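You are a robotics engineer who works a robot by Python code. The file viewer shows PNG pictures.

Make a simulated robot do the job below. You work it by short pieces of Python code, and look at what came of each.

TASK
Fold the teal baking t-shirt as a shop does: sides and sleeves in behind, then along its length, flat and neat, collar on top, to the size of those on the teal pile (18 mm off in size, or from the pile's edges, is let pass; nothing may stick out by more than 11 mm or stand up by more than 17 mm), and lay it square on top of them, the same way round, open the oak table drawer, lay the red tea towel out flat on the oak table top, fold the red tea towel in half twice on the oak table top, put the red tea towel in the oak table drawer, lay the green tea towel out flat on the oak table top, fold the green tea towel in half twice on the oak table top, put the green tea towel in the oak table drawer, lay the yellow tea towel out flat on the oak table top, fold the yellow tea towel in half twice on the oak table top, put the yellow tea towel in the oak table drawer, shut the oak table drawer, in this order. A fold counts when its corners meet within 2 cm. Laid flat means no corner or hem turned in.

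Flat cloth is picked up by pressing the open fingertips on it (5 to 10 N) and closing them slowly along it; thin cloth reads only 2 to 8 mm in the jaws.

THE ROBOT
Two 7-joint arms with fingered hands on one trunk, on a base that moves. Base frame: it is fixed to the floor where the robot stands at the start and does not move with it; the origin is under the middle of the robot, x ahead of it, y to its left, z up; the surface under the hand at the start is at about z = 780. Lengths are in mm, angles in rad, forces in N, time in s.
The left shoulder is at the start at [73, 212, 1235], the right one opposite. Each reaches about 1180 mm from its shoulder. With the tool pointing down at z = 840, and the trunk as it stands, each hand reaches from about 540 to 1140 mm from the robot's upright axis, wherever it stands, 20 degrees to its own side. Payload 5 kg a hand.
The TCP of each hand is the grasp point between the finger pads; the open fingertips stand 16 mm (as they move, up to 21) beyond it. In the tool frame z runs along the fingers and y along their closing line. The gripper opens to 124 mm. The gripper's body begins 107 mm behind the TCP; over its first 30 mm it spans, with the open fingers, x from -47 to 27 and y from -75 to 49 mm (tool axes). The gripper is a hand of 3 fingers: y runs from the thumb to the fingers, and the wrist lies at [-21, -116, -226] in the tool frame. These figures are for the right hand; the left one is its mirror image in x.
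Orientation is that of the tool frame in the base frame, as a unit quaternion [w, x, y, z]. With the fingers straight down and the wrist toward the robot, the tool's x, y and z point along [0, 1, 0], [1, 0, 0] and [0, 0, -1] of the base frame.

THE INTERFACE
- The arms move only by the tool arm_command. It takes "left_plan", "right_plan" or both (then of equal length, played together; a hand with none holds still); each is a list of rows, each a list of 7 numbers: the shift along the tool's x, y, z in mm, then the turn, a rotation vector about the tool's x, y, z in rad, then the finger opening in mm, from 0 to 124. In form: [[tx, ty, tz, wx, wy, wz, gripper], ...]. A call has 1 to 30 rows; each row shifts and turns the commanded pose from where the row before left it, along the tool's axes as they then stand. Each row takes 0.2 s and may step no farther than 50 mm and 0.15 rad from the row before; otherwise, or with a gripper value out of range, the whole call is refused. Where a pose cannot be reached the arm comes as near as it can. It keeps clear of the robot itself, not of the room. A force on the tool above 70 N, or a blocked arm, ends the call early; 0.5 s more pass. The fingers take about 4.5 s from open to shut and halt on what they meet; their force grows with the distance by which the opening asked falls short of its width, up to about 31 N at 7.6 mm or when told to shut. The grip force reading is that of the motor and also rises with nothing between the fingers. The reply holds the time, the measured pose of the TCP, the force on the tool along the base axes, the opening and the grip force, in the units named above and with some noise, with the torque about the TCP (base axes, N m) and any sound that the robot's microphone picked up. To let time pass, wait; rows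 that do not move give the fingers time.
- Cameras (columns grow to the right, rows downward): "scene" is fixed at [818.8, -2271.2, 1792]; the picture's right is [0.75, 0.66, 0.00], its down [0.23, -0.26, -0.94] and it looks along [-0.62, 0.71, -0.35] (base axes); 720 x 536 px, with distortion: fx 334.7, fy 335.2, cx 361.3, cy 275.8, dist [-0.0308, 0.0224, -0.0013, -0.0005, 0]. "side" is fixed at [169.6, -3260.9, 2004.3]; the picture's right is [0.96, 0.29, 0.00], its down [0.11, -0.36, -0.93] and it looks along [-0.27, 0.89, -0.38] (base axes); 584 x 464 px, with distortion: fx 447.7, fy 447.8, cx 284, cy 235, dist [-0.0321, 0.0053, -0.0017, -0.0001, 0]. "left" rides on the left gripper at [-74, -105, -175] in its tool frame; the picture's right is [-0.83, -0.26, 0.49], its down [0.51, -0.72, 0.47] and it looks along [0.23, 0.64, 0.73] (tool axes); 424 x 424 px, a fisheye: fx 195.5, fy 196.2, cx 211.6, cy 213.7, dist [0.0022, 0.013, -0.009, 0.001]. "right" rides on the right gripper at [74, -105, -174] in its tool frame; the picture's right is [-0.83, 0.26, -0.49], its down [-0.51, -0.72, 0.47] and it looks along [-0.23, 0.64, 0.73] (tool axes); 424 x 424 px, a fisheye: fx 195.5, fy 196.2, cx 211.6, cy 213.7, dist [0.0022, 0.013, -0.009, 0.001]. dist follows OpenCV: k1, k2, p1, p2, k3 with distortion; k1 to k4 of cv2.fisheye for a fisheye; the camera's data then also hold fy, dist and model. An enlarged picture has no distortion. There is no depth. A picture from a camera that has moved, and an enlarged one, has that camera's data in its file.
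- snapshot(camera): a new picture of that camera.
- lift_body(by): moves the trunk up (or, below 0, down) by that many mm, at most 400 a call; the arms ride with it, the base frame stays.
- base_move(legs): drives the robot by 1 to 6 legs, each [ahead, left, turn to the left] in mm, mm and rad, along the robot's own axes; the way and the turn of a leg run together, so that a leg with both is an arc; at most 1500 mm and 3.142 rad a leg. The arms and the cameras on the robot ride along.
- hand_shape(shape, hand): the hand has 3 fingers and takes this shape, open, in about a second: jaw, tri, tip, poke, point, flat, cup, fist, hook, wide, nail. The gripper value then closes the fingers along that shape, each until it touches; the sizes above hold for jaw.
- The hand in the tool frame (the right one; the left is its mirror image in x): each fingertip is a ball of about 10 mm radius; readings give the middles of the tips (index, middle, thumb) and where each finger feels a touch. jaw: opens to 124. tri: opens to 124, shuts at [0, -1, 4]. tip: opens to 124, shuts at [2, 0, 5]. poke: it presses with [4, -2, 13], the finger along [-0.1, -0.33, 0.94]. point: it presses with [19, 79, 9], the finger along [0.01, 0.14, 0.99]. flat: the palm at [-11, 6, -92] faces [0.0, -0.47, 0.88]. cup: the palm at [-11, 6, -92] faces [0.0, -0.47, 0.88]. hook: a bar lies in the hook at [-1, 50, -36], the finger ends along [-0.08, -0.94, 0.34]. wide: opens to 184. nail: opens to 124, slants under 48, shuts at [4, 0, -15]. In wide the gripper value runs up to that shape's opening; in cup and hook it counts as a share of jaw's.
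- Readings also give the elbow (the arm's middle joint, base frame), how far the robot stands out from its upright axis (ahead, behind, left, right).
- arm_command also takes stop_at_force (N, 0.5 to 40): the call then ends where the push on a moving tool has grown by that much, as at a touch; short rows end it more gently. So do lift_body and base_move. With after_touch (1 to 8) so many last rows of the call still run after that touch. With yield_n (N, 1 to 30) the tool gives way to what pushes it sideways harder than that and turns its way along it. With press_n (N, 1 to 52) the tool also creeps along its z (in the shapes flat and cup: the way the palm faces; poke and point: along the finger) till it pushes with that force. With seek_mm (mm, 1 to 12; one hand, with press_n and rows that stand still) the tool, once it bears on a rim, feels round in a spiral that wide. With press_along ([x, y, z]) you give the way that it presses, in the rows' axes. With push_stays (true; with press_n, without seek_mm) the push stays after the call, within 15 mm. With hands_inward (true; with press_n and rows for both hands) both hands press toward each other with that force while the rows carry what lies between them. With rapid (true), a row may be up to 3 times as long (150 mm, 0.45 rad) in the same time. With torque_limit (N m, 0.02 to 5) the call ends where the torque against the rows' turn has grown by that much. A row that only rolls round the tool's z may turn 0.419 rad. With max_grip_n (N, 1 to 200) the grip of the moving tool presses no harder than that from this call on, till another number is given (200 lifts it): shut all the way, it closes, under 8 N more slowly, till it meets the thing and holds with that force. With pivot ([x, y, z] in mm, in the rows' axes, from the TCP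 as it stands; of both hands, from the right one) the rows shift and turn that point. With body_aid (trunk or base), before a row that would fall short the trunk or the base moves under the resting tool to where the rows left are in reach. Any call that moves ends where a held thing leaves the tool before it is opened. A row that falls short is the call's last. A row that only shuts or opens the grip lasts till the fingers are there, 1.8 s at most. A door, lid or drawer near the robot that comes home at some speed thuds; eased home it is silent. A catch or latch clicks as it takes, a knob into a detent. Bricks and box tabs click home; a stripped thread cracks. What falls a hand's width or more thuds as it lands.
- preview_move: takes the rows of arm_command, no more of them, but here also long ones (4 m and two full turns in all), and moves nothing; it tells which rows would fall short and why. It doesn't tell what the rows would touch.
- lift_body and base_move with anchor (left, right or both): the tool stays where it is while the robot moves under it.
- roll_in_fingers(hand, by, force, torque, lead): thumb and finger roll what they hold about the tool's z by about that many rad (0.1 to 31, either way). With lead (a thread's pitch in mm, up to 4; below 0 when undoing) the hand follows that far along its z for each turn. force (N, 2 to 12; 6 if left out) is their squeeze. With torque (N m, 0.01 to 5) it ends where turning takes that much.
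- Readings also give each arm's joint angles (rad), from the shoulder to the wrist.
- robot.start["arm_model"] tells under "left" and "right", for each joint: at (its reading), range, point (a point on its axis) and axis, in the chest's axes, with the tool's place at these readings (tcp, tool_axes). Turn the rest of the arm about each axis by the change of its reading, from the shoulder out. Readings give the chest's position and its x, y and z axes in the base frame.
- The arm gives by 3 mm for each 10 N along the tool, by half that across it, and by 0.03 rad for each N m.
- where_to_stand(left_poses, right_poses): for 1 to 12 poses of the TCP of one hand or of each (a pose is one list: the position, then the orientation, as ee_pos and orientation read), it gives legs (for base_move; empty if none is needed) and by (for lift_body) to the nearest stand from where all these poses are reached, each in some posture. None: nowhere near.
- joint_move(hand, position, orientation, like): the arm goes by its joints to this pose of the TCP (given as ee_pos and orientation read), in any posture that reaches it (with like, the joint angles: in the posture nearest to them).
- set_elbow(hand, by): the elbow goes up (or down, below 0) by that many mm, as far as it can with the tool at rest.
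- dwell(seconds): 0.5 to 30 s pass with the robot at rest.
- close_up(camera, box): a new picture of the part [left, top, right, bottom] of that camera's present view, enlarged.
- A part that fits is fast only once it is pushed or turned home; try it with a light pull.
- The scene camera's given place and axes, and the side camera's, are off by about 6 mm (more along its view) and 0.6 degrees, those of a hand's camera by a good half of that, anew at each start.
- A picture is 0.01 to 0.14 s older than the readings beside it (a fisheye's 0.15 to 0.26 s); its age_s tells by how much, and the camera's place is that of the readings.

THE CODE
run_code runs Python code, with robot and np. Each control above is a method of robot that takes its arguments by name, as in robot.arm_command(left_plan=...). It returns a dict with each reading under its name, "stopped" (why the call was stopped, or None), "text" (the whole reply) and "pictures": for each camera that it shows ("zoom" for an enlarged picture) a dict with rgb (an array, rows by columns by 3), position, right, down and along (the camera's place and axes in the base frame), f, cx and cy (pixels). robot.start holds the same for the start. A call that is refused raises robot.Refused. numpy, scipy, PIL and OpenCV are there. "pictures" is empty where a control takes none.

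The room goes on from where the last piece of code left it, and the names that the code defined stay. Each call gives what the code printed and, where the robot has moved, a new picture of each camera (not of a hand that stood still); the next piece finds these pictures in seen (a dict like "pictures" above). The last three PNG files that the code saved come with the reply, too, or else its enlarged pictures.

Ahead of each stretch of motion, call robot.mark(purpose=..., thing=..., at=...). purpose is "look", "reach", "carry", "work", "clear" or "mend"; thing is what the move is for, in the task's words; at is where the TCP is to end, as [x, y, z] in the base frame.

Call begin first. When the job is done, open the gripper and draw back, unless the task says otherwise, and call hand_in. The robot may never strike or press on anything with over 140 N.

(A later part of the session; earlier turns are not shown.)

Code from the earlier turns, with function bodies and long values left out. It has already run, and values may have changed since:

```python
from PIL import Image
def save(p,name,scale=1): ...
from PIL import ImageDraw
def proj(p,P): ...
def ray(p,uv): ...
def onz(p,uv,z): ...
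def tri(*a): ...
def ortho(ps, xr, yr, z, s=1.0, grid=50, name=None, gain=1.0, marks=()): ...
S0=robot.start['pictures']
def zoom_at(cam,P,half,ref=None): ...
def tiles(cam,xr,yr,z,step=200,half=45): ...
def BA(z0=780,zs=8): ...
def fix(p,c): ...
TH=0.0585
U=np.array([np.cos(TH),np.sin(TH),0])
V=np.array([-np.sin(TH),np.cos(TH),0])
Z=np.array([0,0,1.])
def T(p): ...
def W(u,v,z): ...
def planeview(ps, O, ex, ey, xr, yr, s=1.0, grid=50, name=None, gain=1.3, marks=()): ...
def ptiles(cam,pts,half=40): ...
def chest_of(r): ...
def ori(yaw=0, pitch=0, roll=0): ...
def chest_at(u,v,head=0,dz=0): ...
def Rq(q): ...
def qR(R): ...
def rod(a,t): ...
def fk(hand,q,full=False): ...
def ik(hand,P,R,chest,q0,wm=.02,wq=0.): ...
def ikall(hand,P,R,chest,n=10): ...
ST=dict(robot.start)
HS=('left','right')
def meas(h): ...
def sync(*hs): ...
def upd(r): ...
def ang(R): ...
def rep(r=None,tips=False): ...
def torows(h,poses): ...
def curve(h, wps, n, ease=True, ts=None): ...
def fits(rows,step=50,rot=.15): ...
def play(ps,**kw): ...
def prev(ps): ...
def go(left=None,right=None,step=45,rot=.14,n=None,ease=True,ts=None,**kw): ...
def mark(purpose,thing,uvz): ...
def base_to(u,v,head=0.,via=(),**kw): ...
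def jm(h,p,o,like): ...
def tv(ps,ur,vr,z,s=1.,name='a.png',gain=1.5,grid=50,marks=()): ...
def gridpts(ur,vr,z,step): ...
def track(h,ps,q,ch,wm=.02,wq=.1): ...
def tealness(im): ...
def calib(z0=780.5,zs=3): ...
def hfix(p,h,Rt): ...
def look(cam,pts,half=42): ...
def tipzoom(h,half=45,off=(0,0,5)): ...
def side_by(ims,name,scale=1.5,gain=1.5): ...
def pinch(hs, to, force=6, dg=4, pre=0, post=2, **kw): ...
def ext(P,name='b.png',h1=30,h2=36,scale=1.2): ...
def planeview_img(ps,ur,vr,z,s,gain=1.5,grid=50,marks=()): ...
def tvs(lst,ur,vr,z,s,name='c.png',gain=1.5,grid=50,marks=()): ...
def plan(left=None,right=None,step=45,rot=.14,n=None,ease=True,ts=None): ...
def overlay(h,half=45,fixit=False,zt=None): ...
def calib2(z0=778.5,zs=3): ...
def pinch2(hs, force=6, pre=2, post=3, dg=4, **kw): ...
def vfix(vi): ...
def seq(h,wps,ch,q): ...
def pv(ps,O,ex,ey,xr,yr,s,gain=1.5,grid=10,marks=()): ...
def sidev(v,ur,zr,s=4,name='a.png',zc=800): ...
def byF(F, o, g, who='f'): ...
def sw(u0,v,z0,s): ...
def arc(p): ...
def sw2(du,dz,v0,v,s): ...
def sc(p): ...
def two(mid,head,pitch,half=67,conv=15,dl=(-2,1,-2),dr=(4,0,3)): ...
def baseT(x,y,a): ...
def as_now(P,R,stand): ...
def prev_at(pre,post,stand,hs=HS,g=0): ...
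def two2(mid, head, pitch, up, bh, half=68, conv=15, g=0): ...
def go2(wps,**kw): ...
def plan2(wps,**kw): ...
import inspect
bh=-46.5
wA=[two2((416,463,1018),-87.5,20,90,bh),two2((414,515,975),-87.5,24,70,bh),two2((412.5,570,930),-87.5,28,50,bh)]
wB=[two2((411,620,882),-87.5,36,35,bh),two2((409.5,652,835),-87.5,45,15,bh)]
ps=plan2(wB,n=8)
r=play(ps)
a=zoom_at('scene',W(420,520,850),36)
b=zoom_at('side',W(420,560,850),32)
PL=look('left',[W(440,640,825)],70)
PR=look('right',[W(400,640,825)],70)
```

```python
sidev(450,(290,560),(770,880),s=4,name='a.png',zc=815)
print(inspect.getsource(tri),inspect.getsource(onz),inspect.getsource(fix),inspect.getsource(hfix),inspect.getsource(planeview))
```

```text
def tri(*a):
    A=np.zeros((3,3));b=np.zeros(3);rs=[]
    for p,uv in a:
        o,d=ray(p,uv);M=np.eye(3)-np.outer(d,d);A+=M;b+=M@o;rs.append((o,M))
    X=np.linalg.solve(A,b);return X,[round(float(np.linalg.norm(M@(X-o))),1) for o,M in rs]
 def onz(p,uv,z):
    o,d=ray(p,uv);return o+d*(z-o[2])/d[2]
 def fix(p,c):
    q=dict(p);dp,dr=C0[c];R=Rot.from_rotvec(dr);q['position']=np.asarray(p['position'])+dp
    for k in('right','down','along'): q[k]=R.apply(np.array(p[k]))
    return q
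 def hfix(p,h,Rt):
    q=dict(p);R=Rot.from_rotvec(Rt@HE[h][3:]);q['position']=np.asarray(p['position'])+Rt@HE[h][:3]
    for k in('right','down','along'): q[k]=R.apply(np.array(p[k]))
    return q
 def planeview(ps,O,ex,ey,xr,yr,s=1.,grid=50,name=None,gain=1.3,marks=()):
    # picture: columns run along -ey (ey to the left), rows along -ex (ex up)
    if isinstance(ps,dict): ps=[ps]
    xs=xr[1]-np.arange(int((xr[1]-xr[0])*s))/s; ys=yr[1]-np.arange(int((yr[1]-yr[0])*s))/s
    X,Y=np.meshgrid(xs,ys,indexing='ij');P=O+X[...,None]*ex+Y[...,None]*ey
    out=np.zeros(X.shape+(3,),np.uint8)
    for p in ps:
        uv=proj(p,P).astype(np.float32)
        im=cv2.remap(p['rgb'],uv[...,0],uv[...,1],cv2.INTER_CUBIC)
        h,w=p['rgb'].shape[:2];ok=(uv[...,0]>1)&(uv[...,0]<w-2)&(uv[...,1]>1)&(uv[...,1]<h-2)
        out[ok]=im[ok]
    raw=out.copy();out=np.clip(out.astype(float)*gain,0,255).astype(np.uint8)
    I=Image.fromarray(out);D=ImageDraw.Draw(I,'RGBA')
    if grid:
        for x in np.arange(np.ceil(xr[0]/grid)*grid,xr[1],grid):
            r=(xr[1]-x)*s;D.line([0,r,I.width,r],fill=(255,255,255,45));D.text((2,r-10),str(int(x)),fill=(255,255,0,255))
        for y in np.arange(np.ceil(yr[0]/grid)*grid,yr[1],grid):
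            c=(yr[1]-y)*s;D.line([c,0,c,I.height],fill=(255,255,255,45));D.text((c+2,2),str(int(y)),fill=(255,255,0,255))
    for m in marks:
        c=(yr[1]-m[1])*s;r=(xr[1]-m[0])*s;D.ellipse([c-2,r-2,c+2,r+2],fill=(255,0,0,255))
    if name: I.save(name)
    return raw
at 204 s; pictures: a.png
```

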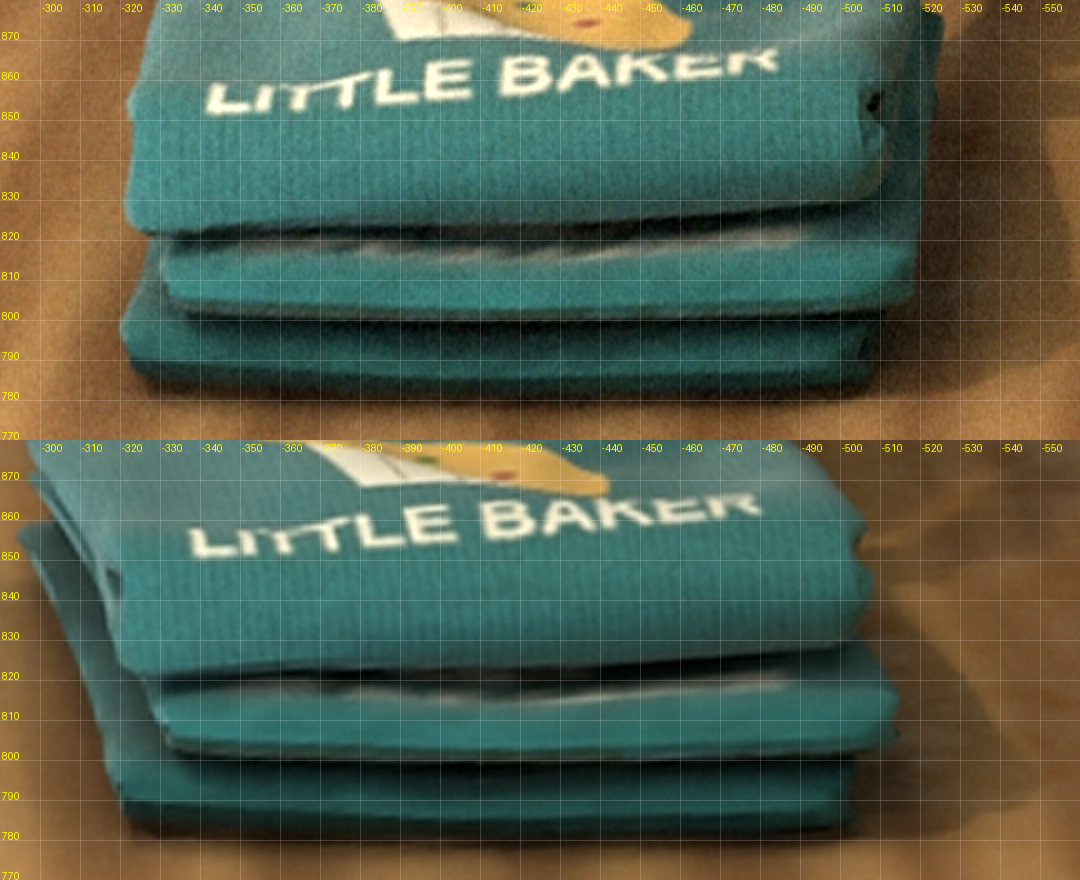

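```python
sync()
mark('clear','teal baking t-shirt',(405,730,900))
def rel(h,dz):
    p,R=meas(h);p0=T(p);o=tuple(ang(R));y=T(R[:,1])
    a=p0+y*11+np.array([0,0,dz])
    return a,o
aL,oL=rel('left',3);aR,oR=rel('right',4)
r=go(left=[(tuple(aL),oL,26)],right=[(tuple(aR),oR,26)],n=5)
d=np.array([-2,45,1.]);d2=np.array([-6,75,25.]);d3=np.array([-12,85,75.])
ps=plan(left=[(tuple(aL+d),oL,28),(tuple(aL+d2),(oL[0],38,0),28),(tuple(aL+d3),(oL[0]+8,28,0),28)],right=[(tuple(aR+d),oR,28),(tuple(aR+d2),(oR[0]+4,38,0),28),(tuple(aR+d3),(oR[0]+14,28,0),28)],n=12)
prev(ps)
r=play(ps);rep(r)
a=zoom_at('scene',W(420,520,850),36); b=zoom_at('side',W(420,560,850),32)
side_by([a['rgb'],b['rgb']],'a.png',1,1.3)
PL=look('left',[W(420,620,825)],70);PR=look('right',[W(410,620,825)],70)
side_by([PR[1],PL[1]],'b.png',1.5,1.8)
```

```text
12 rows: every row is in reach
left fingertips at the last pose, as now bent (base frame): [[409.0, 741.0, 925.0], [434.0, 740.0, 926.0], [419.0, 782.0, 904.0]]
right fingertips at the last pose, as now bent (base frame): [[312.0, 727.0, 931.0], [292.0, 714.0, 931.0], [280.0, 758.0, 910.0]]
left [463.3 737.2 919.5] [-94.5  28.2   0.2] open 25.9 gf 0.0 F [-0.2  0.3  0.2] q [ 1.08  1.11 -0.84  2.16  1.04 -0.5   0.12] dcmd [ 0.7 -0.3 -0.6]
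right [334.5 723.1 925.1] [-58.3  27.9  -0.1] open 28.3 gf 0.0 F [-0.2 -0.4  0. ] q [ 0.85  0.2  -0.96  2.33 -0.64 -1.82  0.87] dcmd [ 0.4 -0.7 -2.6]
t: 208.2 | left joints allow a turn about the tool's z of: [3.491, -1.571] | right joints allow a turn about the tool's z of: [1.222, -5.76] | trunk travel left (down, up): [-430.0, 134.0] | robot x, y, heading: [-153.0, 1113.3, -0.753] | stands out: [710.0, 260.0, 720.0, 370.0] | chest position: [-111.9, 1074.2, 1244.0]
at 208 s; pictures: scene, right, left, side, a.png, b.png
```

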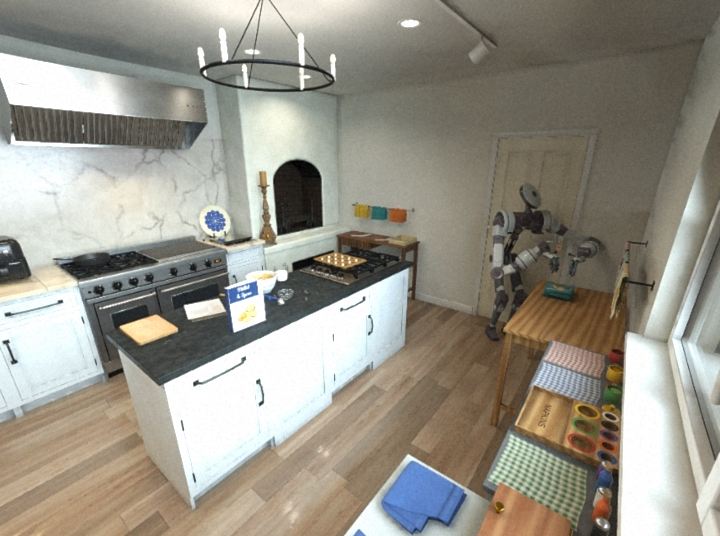

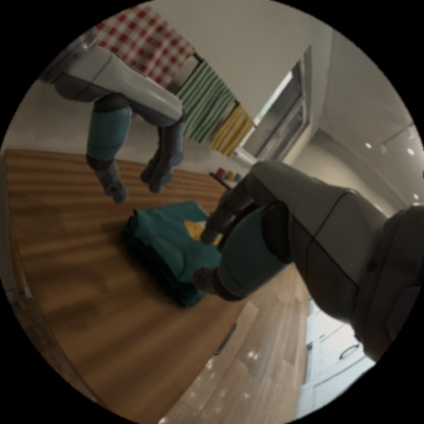

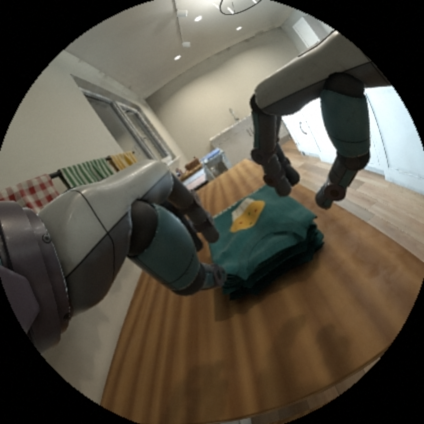

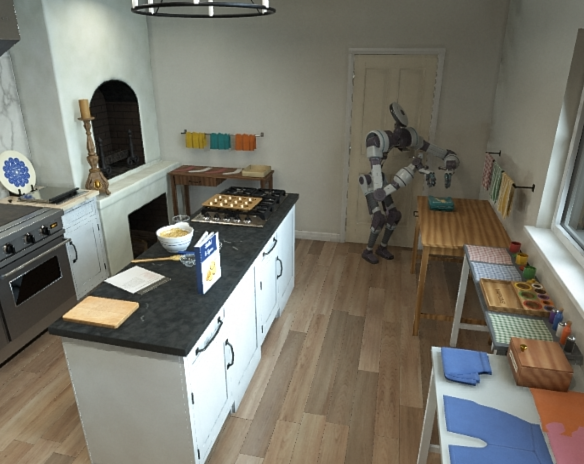

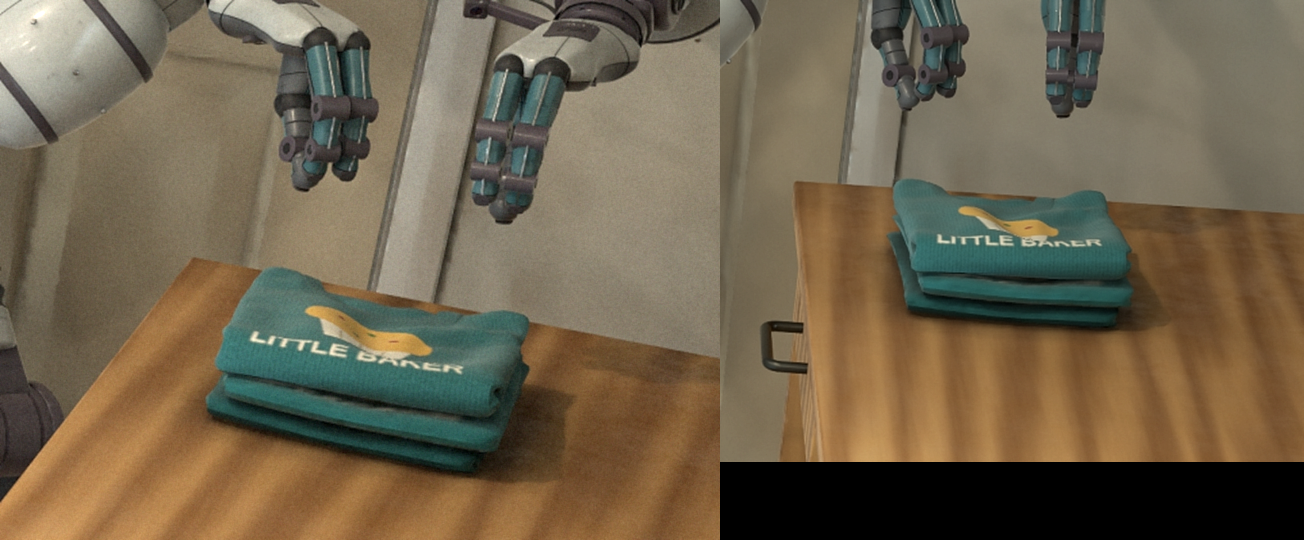

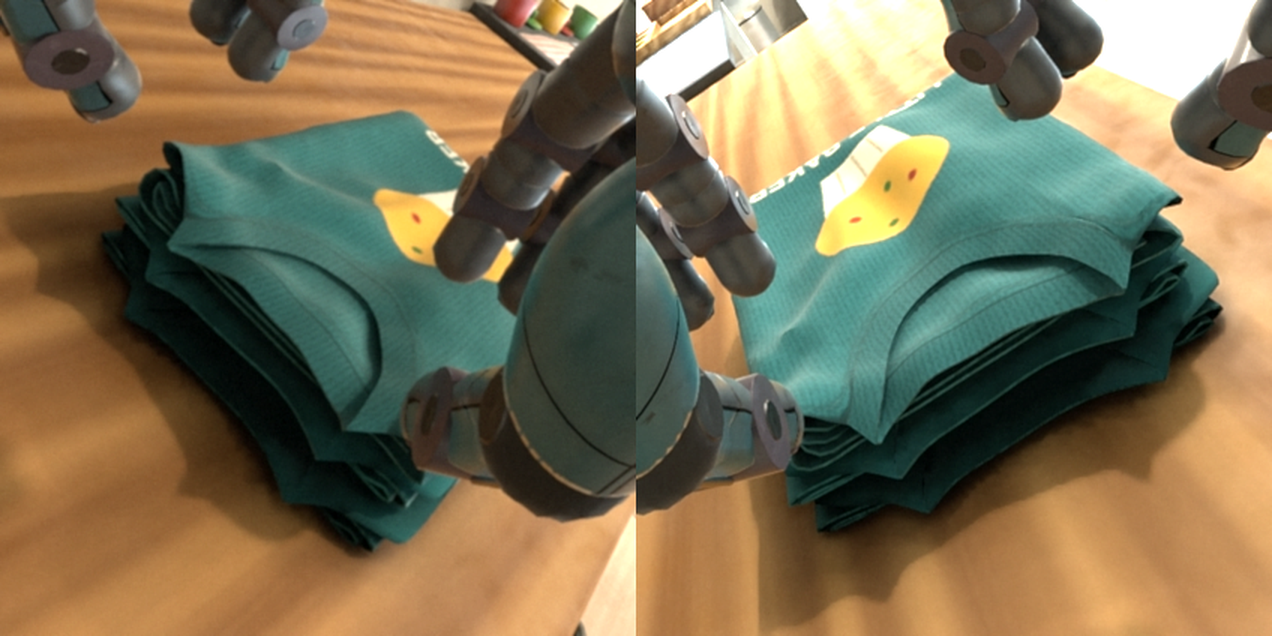

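```python
TL=look('left',[W(420,620,830)],60)[1];TR=look('right',[W(415,630,830)],60)[1]
SC=fix(zoom_at('scene',W(420,560,830)+np.array([25,-60,0]),28,S0['scene']),'scene');SD=fix(zoom_at('side',W(420,560,830),24,S0['side']),'side')
def gsave(p,name,sc=2,gain=2.0,step=50):
    I=Image.fromarray(np.clip(p['rgb']*gain,0,255).astype(np.uint8));I=I.resize((int(I.width*sc),int(I.height*sc)),Image.BICUBIC);D=ImageDraw.Draw(I,'RGBA')
    for x in range(0,p['rgb'].shape[1],step): D.line([x*sc,0,x*sc,I.height],fill=(255,255,255,40));D.text((x*sc+2,2),str(x),fill=(255,255,0,255))
    for y in range(0,p['rgb'].shape[0],step): D.line([0,y*sc,I.width,y*sc],fill=(255,255,255,40));D.text((2,y*sc+2),str(y),fill=(255,255,0,255))
    if name: I.save(name)
    return np.array(I)
save(np.hstack([gsave(TR,None,2),gsave(TL,None,2)]),'a.png');gsave(SC,'b.png',1.5,1.4);gsave(SD,'c.png',2,1.4)
print(TL['rgb'].shape,SC['rgb'].shape,SD['rgb'].shape)
```

```text
(424, 424, 3) (540, 720, 3) (462, 584, 3)
at 208 s; pictures: a.png, b.png, c.png
```

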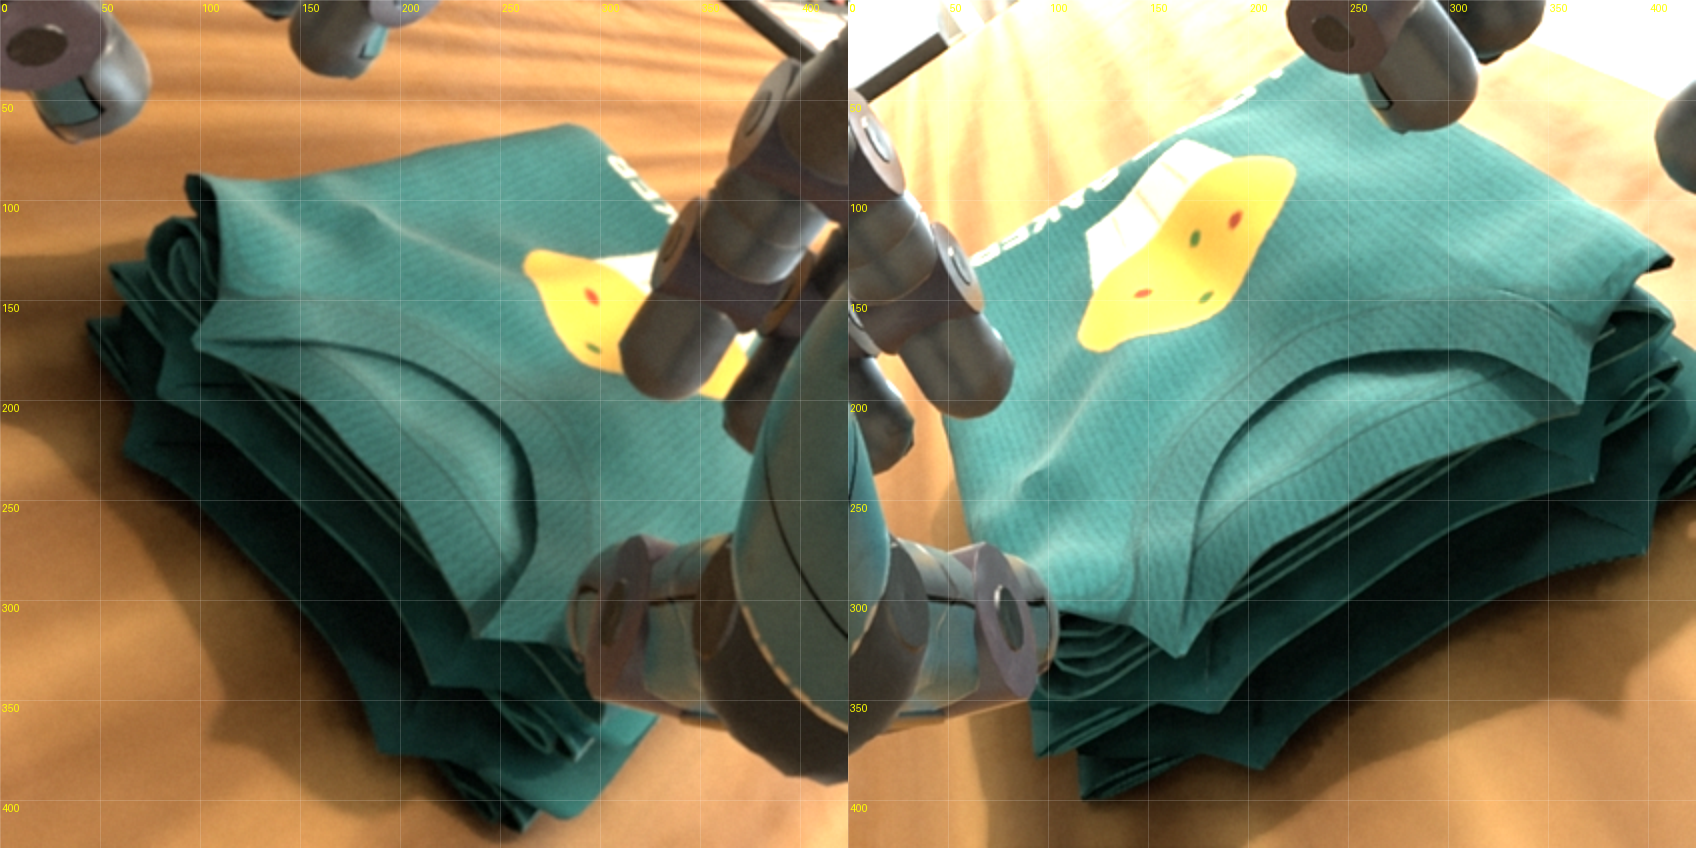

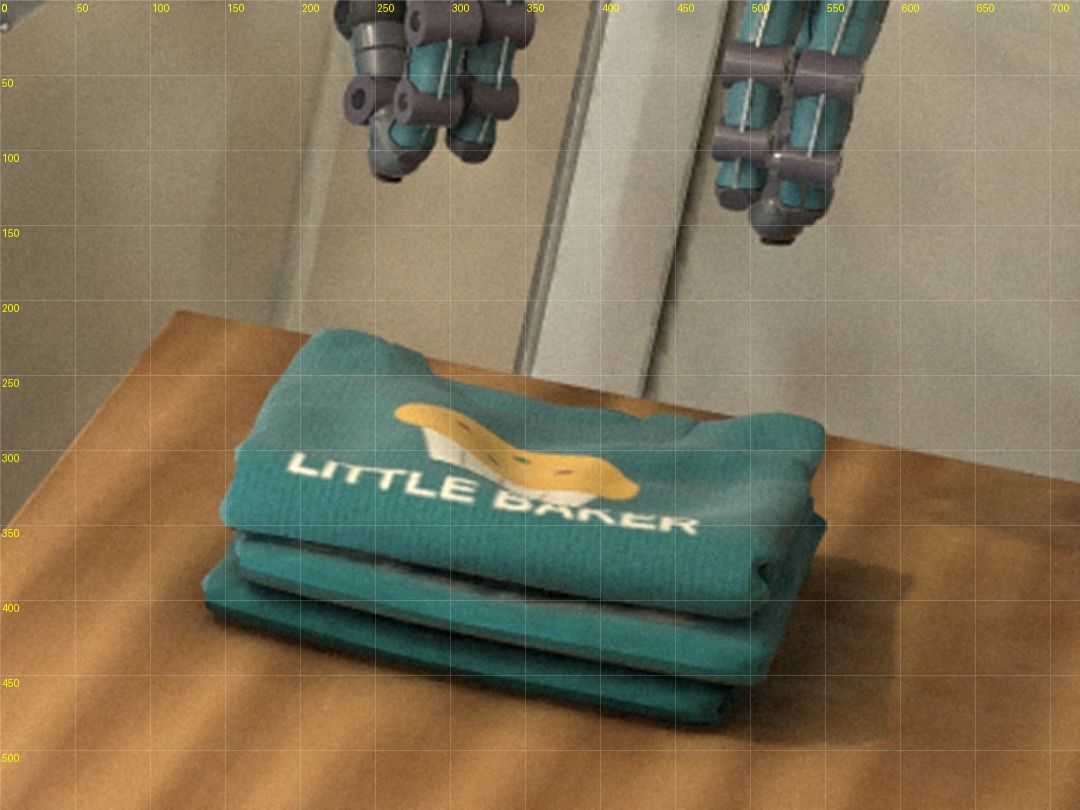

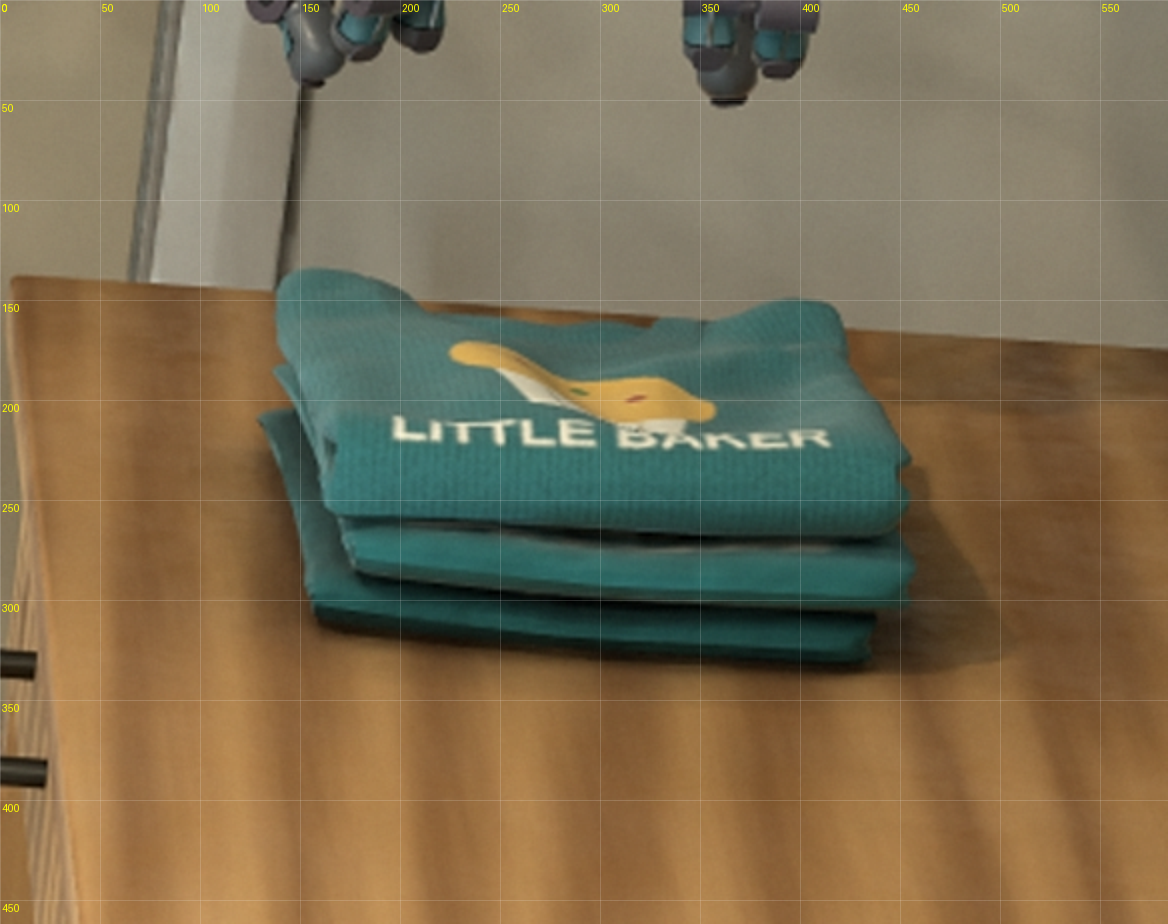

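```python
def t2(name,*a):
    X,e=tri(*a);print(name,T(X).round(1),e)
R_=lambda x,y:(TR,(x/2,y/2));L_=lambda x,y:(TL,((x-848)/2,y/2));C_=lambda x,y:(SC,(x/1.5,y/1.5));D_=lambda x,y:(SD,(x/2,y/2))
t2('tip +u mine',R_(193,345),L_(1182,657));t2('tip -u mine',R_(472,637),L_(1581,412))
t2('tip +u pile1',R_(159,393),L_(1218,713));t2('tip -u pile1',R_(430,684),L_(1594,482))
t2('tip +u pile0',R_(124,454),L_(1262,768));t2('tip -u pile0',R_(381,752),L_(1648,552))
t2('sh +u pile1',R_(108,266),L_(1036,755));t2('sh +u pile0',R_(86,322),L_(1082,798))
t2('red +u',R_(592,297),L_(1143,293),C_(565,472),D_(637,399));t2('green',R_(593,348),L_(1206,297))
t2('red -u',L_(1235,220),C_(464,426),D_(522,361));t2('cake -u',L_(1293,170),C_(395,411),D_(451,351));t2('cake +u',R_(527,260),L_(1080,340),C_(638,490),D_(715,410))
t2('R',R_(608,158),C_(698,533),D_(830,446))
t2('sh -u mine',L_(1672,262),C_(322,331),D_(285,273))
t2('sh +u mine',R_(195,176),C_(820,422),D_(832,305))
t2('fold +u top',R_(575,125),C_(752,550),D_(893,462))
t2('cup -u',L_(1180,138),C_(430,459),D_(530,402))
t2('cup +u',L_(1087,232),C_(583,506),D_(683,433))
t2('collar front',R_(460,385),L_(1345,360))
```

```text
tip +u mine [460.2 687.9 819.1] [4.7, 4.7]
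tip -u mine [351.6 696.8 833.2] [5.3, 5.3]
tip +u pile1 [461.3 689.2 800.1] [5.2, 5.2]
tip -u pile1 [354.5 687.7 805.4] [5.4, 5.4]
tip +u pile0 [461.1 689.4 776.8] [4.9, 4.9]
tip -u pile0 [352.6 692.7 784.1] [5.7, 5.7]
sh +u pile1 [517.9 662.7 790.6] [4.1, 4.1]
sh +u pile0 [516.2 662.  768.3] [4.3, 4.3]
red +u [427.1 551.9 840.7] [4.0, 4.3, 1.5, 1.6]
green [409.1 565.6 833.8] [4.0, 4.0]
red -u [388.6 565.4 847.9] [1.5, 0.2, 1.6]
cake -u [363.9 561.6 850.4] [1.2, 0.9, 1.9]
cake +u [453.6 555.5 837.6] [2.7, 2.1, 1.5, 1.8]
R [483.3 471.1 853.6] [1.4, 1.0, 0.4]
sh -u mine [316.1 684.5 839.3] [1.3, 0.6, 1.1]
sh +u mine [503.  666.2 845.8] [2.1, 1.4, 0.7]
fold +u top [504.  467.4 852. ] [0.6, 1.1, 1.3]
cup -u [386.3 494.8 854.6] [0.9, 0.2, 0.9]
cup +u [438.3 501.4 845.3] [4.1, 3.2, 1.0]
collar front [389.1 696.8 876.7] [5.7, 5.7]
at 208 s; pictures: none, as the robot has not moved
```

```python
mark('reach','teal baking t-shirt',(260,700,920))
r=base_to(-420,590,0.,via=[(-270,930,np.radians(-28))]);rep(r)
x,y,a=ST['robot x, y, heading'];print(T([x,y,0]),np.degrees(a-TH))
```

```text
STOPPED stopped in leg 1: the robot was blocked (the scanner: something stands in an arm's way); the commanded pose is now the measured one
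left [433.5 741.7 919.6] [-88.4  28.3   0.2] open 25.9 gf 0.1 F [-0.5 -0.4  0.6] q [ 1.08  1.11 -0.84  2.16  1.05 -0.49  0.11] dcmd [0. 0. 0.]
right [307.6 713.8 924.6] [-52.3  28.   -0.1] open 28.3 gf 0.1 F [-0.2 -0.6  0.1] q [ 0.85  0.2  -0.96  2.33 -0.64 -1.82  0.88] dcmd [0. 0. 0.]
t: 213.2 | trunk travel left (down, up): [-429.0, 134.0] | robot x, y, heading: [-214.6, 1054.0, -0.649] | stands out: [710.0, 260.0, 720.0, 370.0] | chest position: [-171.9, 1019.0, 1244.0] | stops so far: 1 | stopped in leg 1: the robot was blocked (the scanner: something stands in an arm's way); the commanded pose is now the measured one
[-152.60906002 1064.74392921    0.        ] -40.536764005505745
at 213 s; pictures: scene, right, left, side
```

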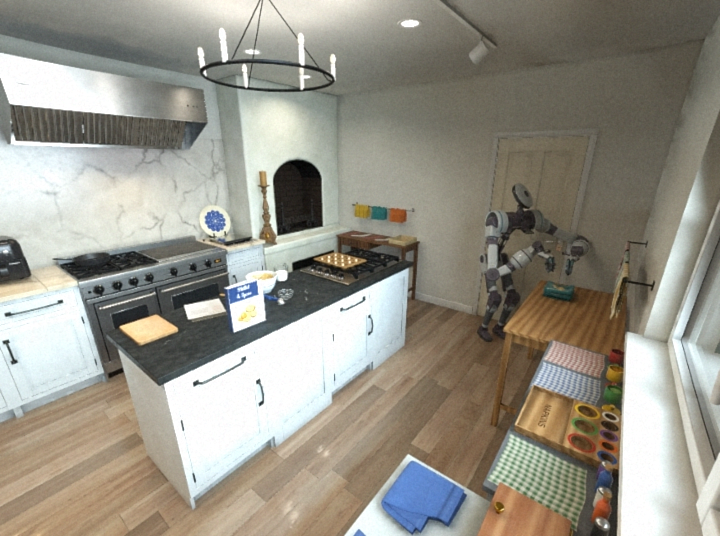

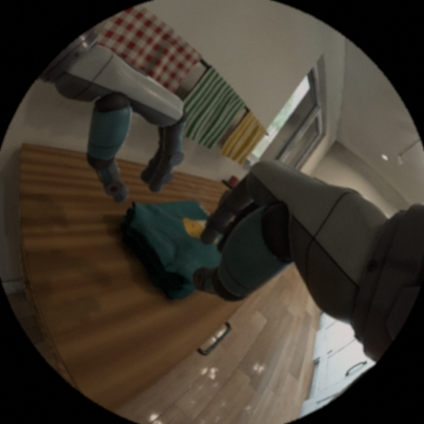

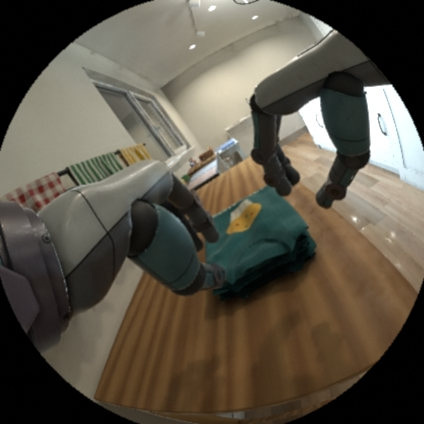

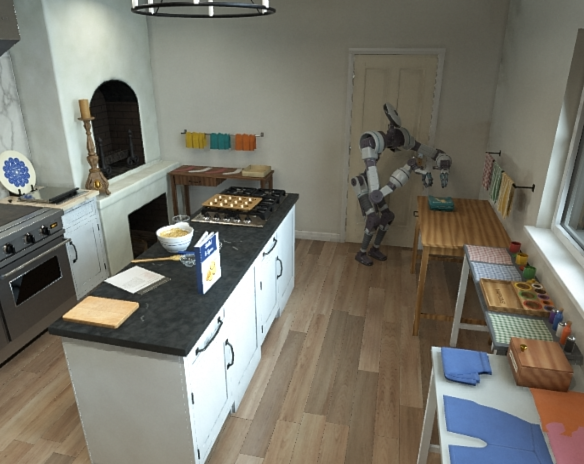

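```python
for h in HS: print(h,T(ST[h+'_elbow']).round(0))
a=zoom_at('scene',W(150,1150,1100),70); b=zoom_at('side',W(150,1150,1100),65)
side_by([a['rgb'],b['rgb']],'a.png',1,1.3)
```

```text
left [ 426. 1394. 1052.]
right [-135.  682.  798.]
at 213 s; pictures: a.png
```

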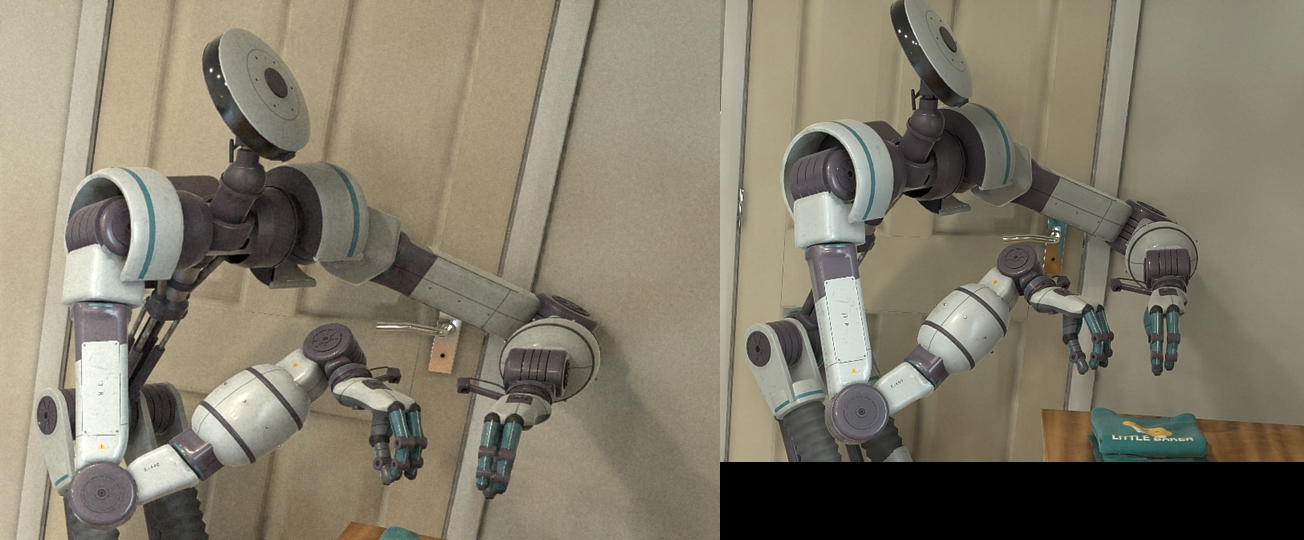

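```python
mark('reach','teal baking t-shirt',(260,700,920))
r=base_to(-420,590,0.,via=[(-230,880,np.radians(-38))]);rep(r)
x,y,a=ST['robot x, y, heading'];print(T([x,y,0]),np.degrees(a-TH))
for h in HS: print(h,T(ST[h+'_elbow']).round(0))
```

```text
left [240.7 743.2 919.3] [-47.2  28.3   0.2] open 25.9 gf 0.0 F [0.1 0.1 0. ] q [ 1.08  1.11 -0.84  2.16  1.05 -0.49  0.11] dcmd [0. 0. 0.]
right [163.8 639.2 924.6] [-11.1  28.1  -0.1] open 28.3 gf 0.1 F [ 0.1 -0.2  0.2] q [ 0.85  0.2  -0.96  2.33 -0.64 -1.82  0.88] dcmd [0. 0. 0.]
t: 218.7 | trunk travel left (down, up): [-429.0, 134.0] | robot x, y, heading: [-447.1, 569.1, 0.07] | stands out: [710.0, 260.0, 720.0, 370.0] | chest position: [-392.6, 577.3, 1243.8] | stops so far: 1
[-413.06181004  594.26691064    0.        ] 0.658901464400447
left [-194. 1228. 1052.]
right [-148.  323.  798.]
at 219 s; pictures: scene, right, left, side
```

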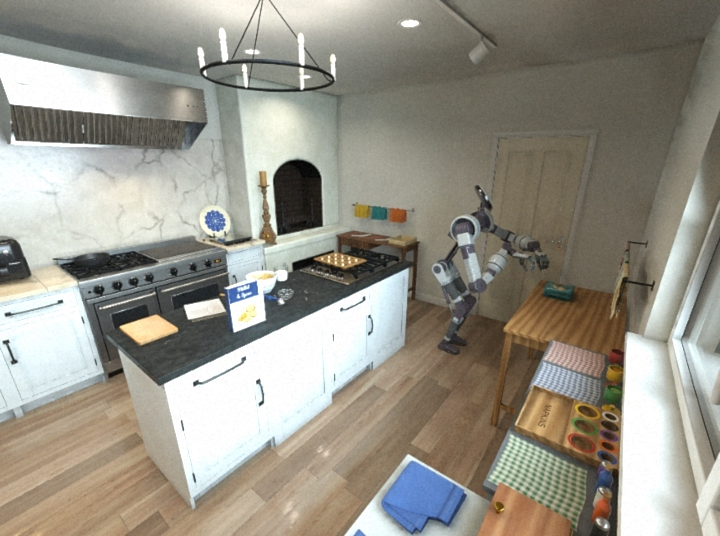

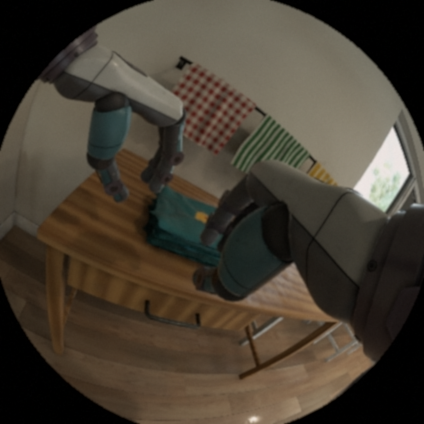

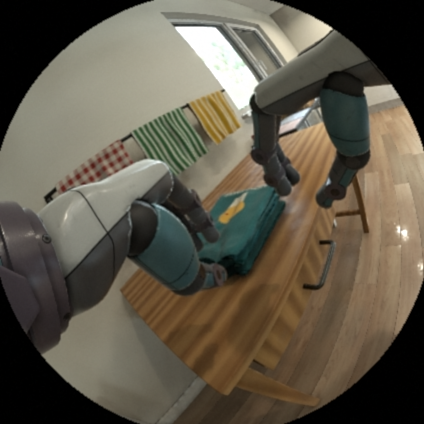

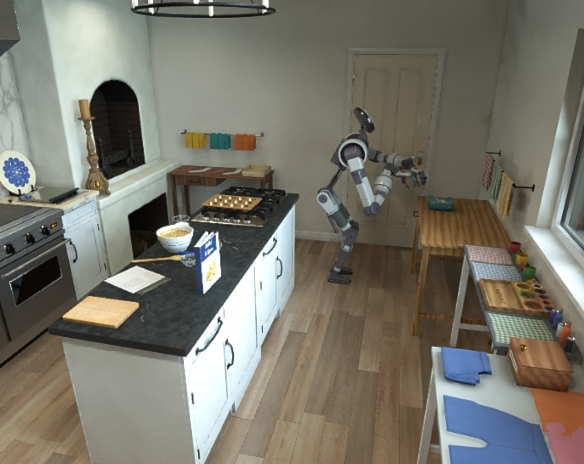

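```python
HL=look('left',[W(205,585,700),W(400,560,820),W(760,310,1080),W(760,660,1080)],50)
HR=look('right',[W(205,585,700),W(380,590,820),W(760,660,1080),W(760,310,1080)],50)
save(np.hstack([gsave(HR[1],None,1.8,1.8),gsave(HL[1],None,1.8,1.5)]),'a.png')
save(np.hstack([gsave(HR[2],None,1.8,2.2),gsave(HL[2],None,1.8,1.8)]),'b.png')
save(np.hstack([gsave(HR[3],None,1.8,1.8),gsave(HL[3],None,1.8,1.4)]),'c.png')
```

```text
at 219 s; pictures: a.png, b.png, c.png
```

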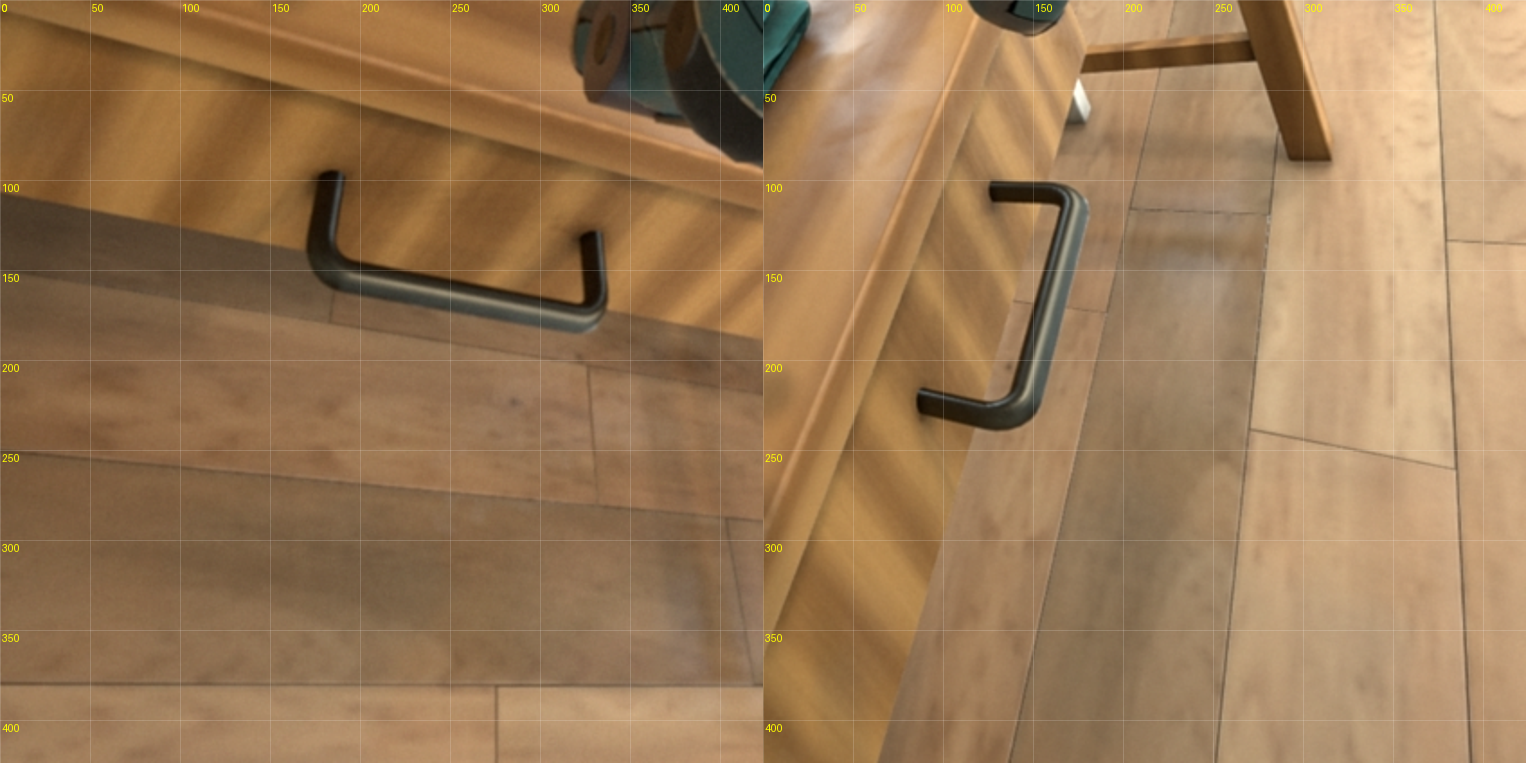

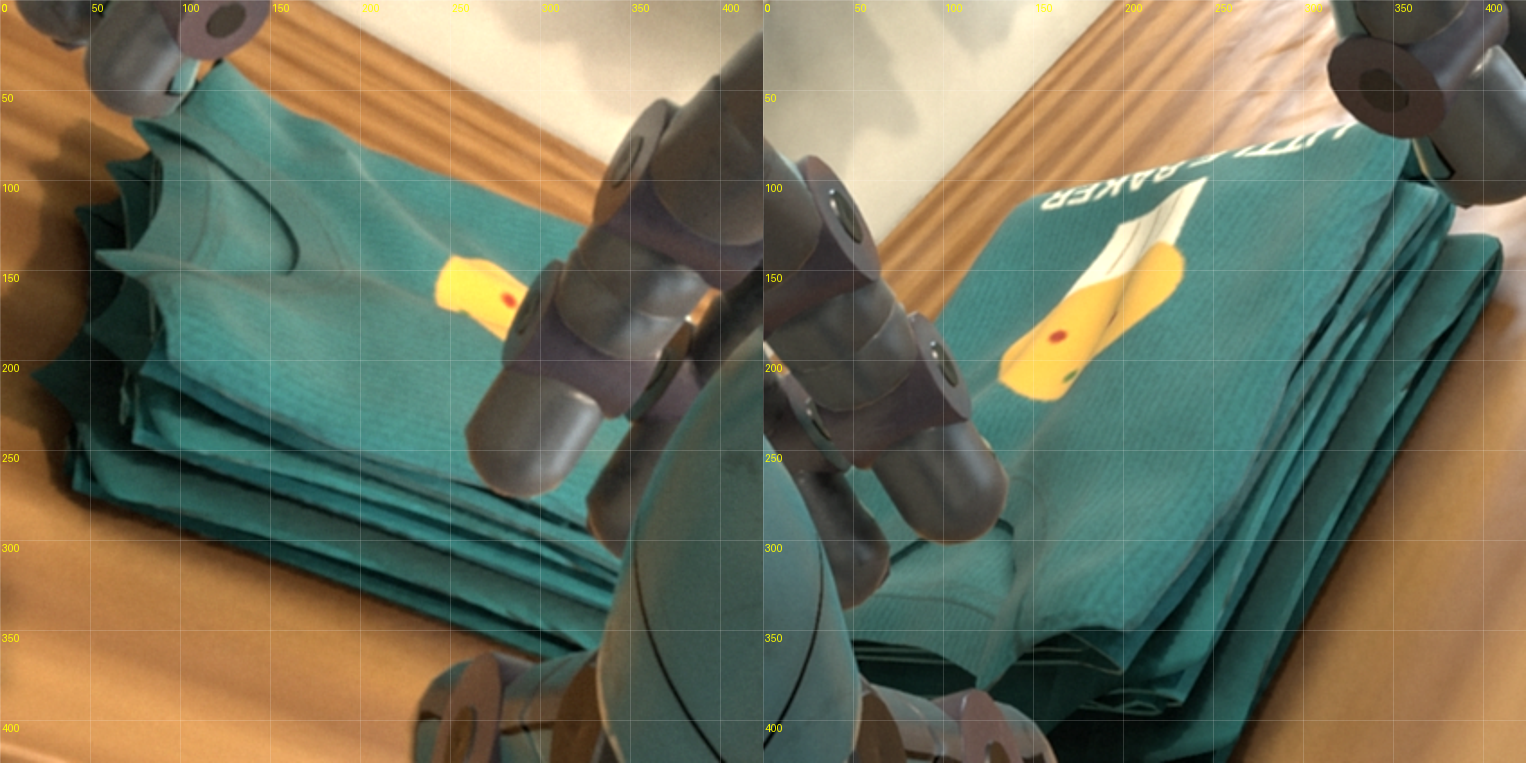

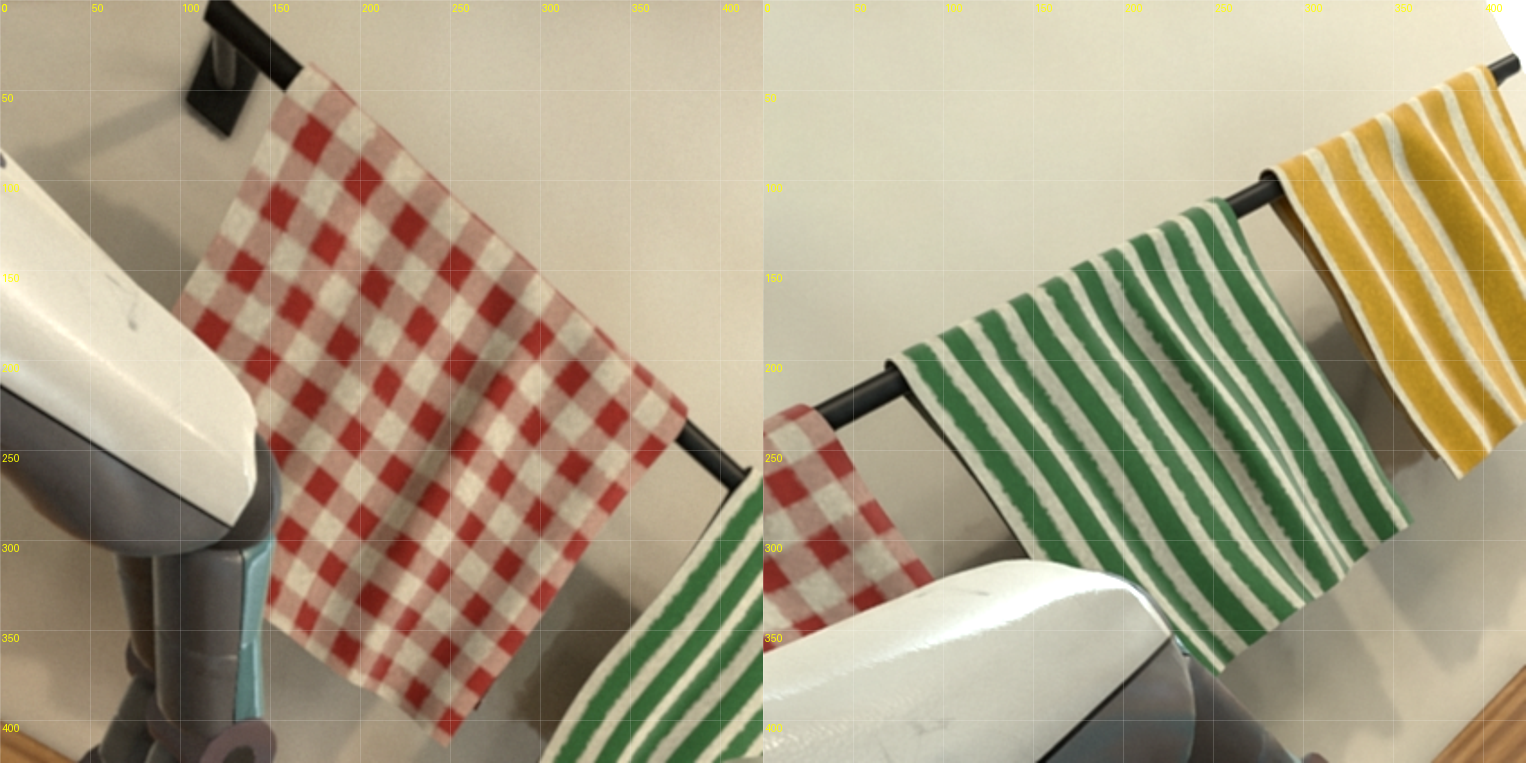

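```python
R_=lambda x,y:(HR[1],(x/1.8,y/1.8));L_=lambda x,y:(HL[1],((x-763)/1.8,y/1.8))
t2('root +v',R_(332,178),L_(920,401));t2('root -v',R_(592,237),L_(992,191))
t2('corner +v',R_(316,272),L_(1018,420));t2('corner -v',R_(594,321),L_(1080,195))
hs=fix(zoom_at('side',W(205,585,700),20,S0['side']),'side');hc=fix(zoom_at('scene',W(205,585,700)+np.array([25,-60,0]),24,S0['scene']),'scene')
save(np.hstack([pv([hs],V*585,Z,-U,(620,800),(-300,-160),4),pv([hc],V*585,Z,-U,(620,800),(-300,-160),4)]),'a.png')
def flatpose(h,palm,yaw,pitch=28):
    R=ori(yaw,pitch,0);off=np.array([-11 if h=='right' else 11,6,-92.]);return (tuple(T(W(*palm)-R@off)),(yaw,pitch,0),None)
ch=chest_of(ST) if 'chest_of' in globals() else None
```

```text
root +v [245.2 629.6 690.8] [5.4, 5.4]
root -v [243.9 507.6 692.7] [5.2, 5.2]
corner +v [205.6 631.3 695.7] [5.0, 5.0]
corner -v [202.7 516.4 701.2] [5.2, 5.2]
at 219 s; pictures: a.png
```

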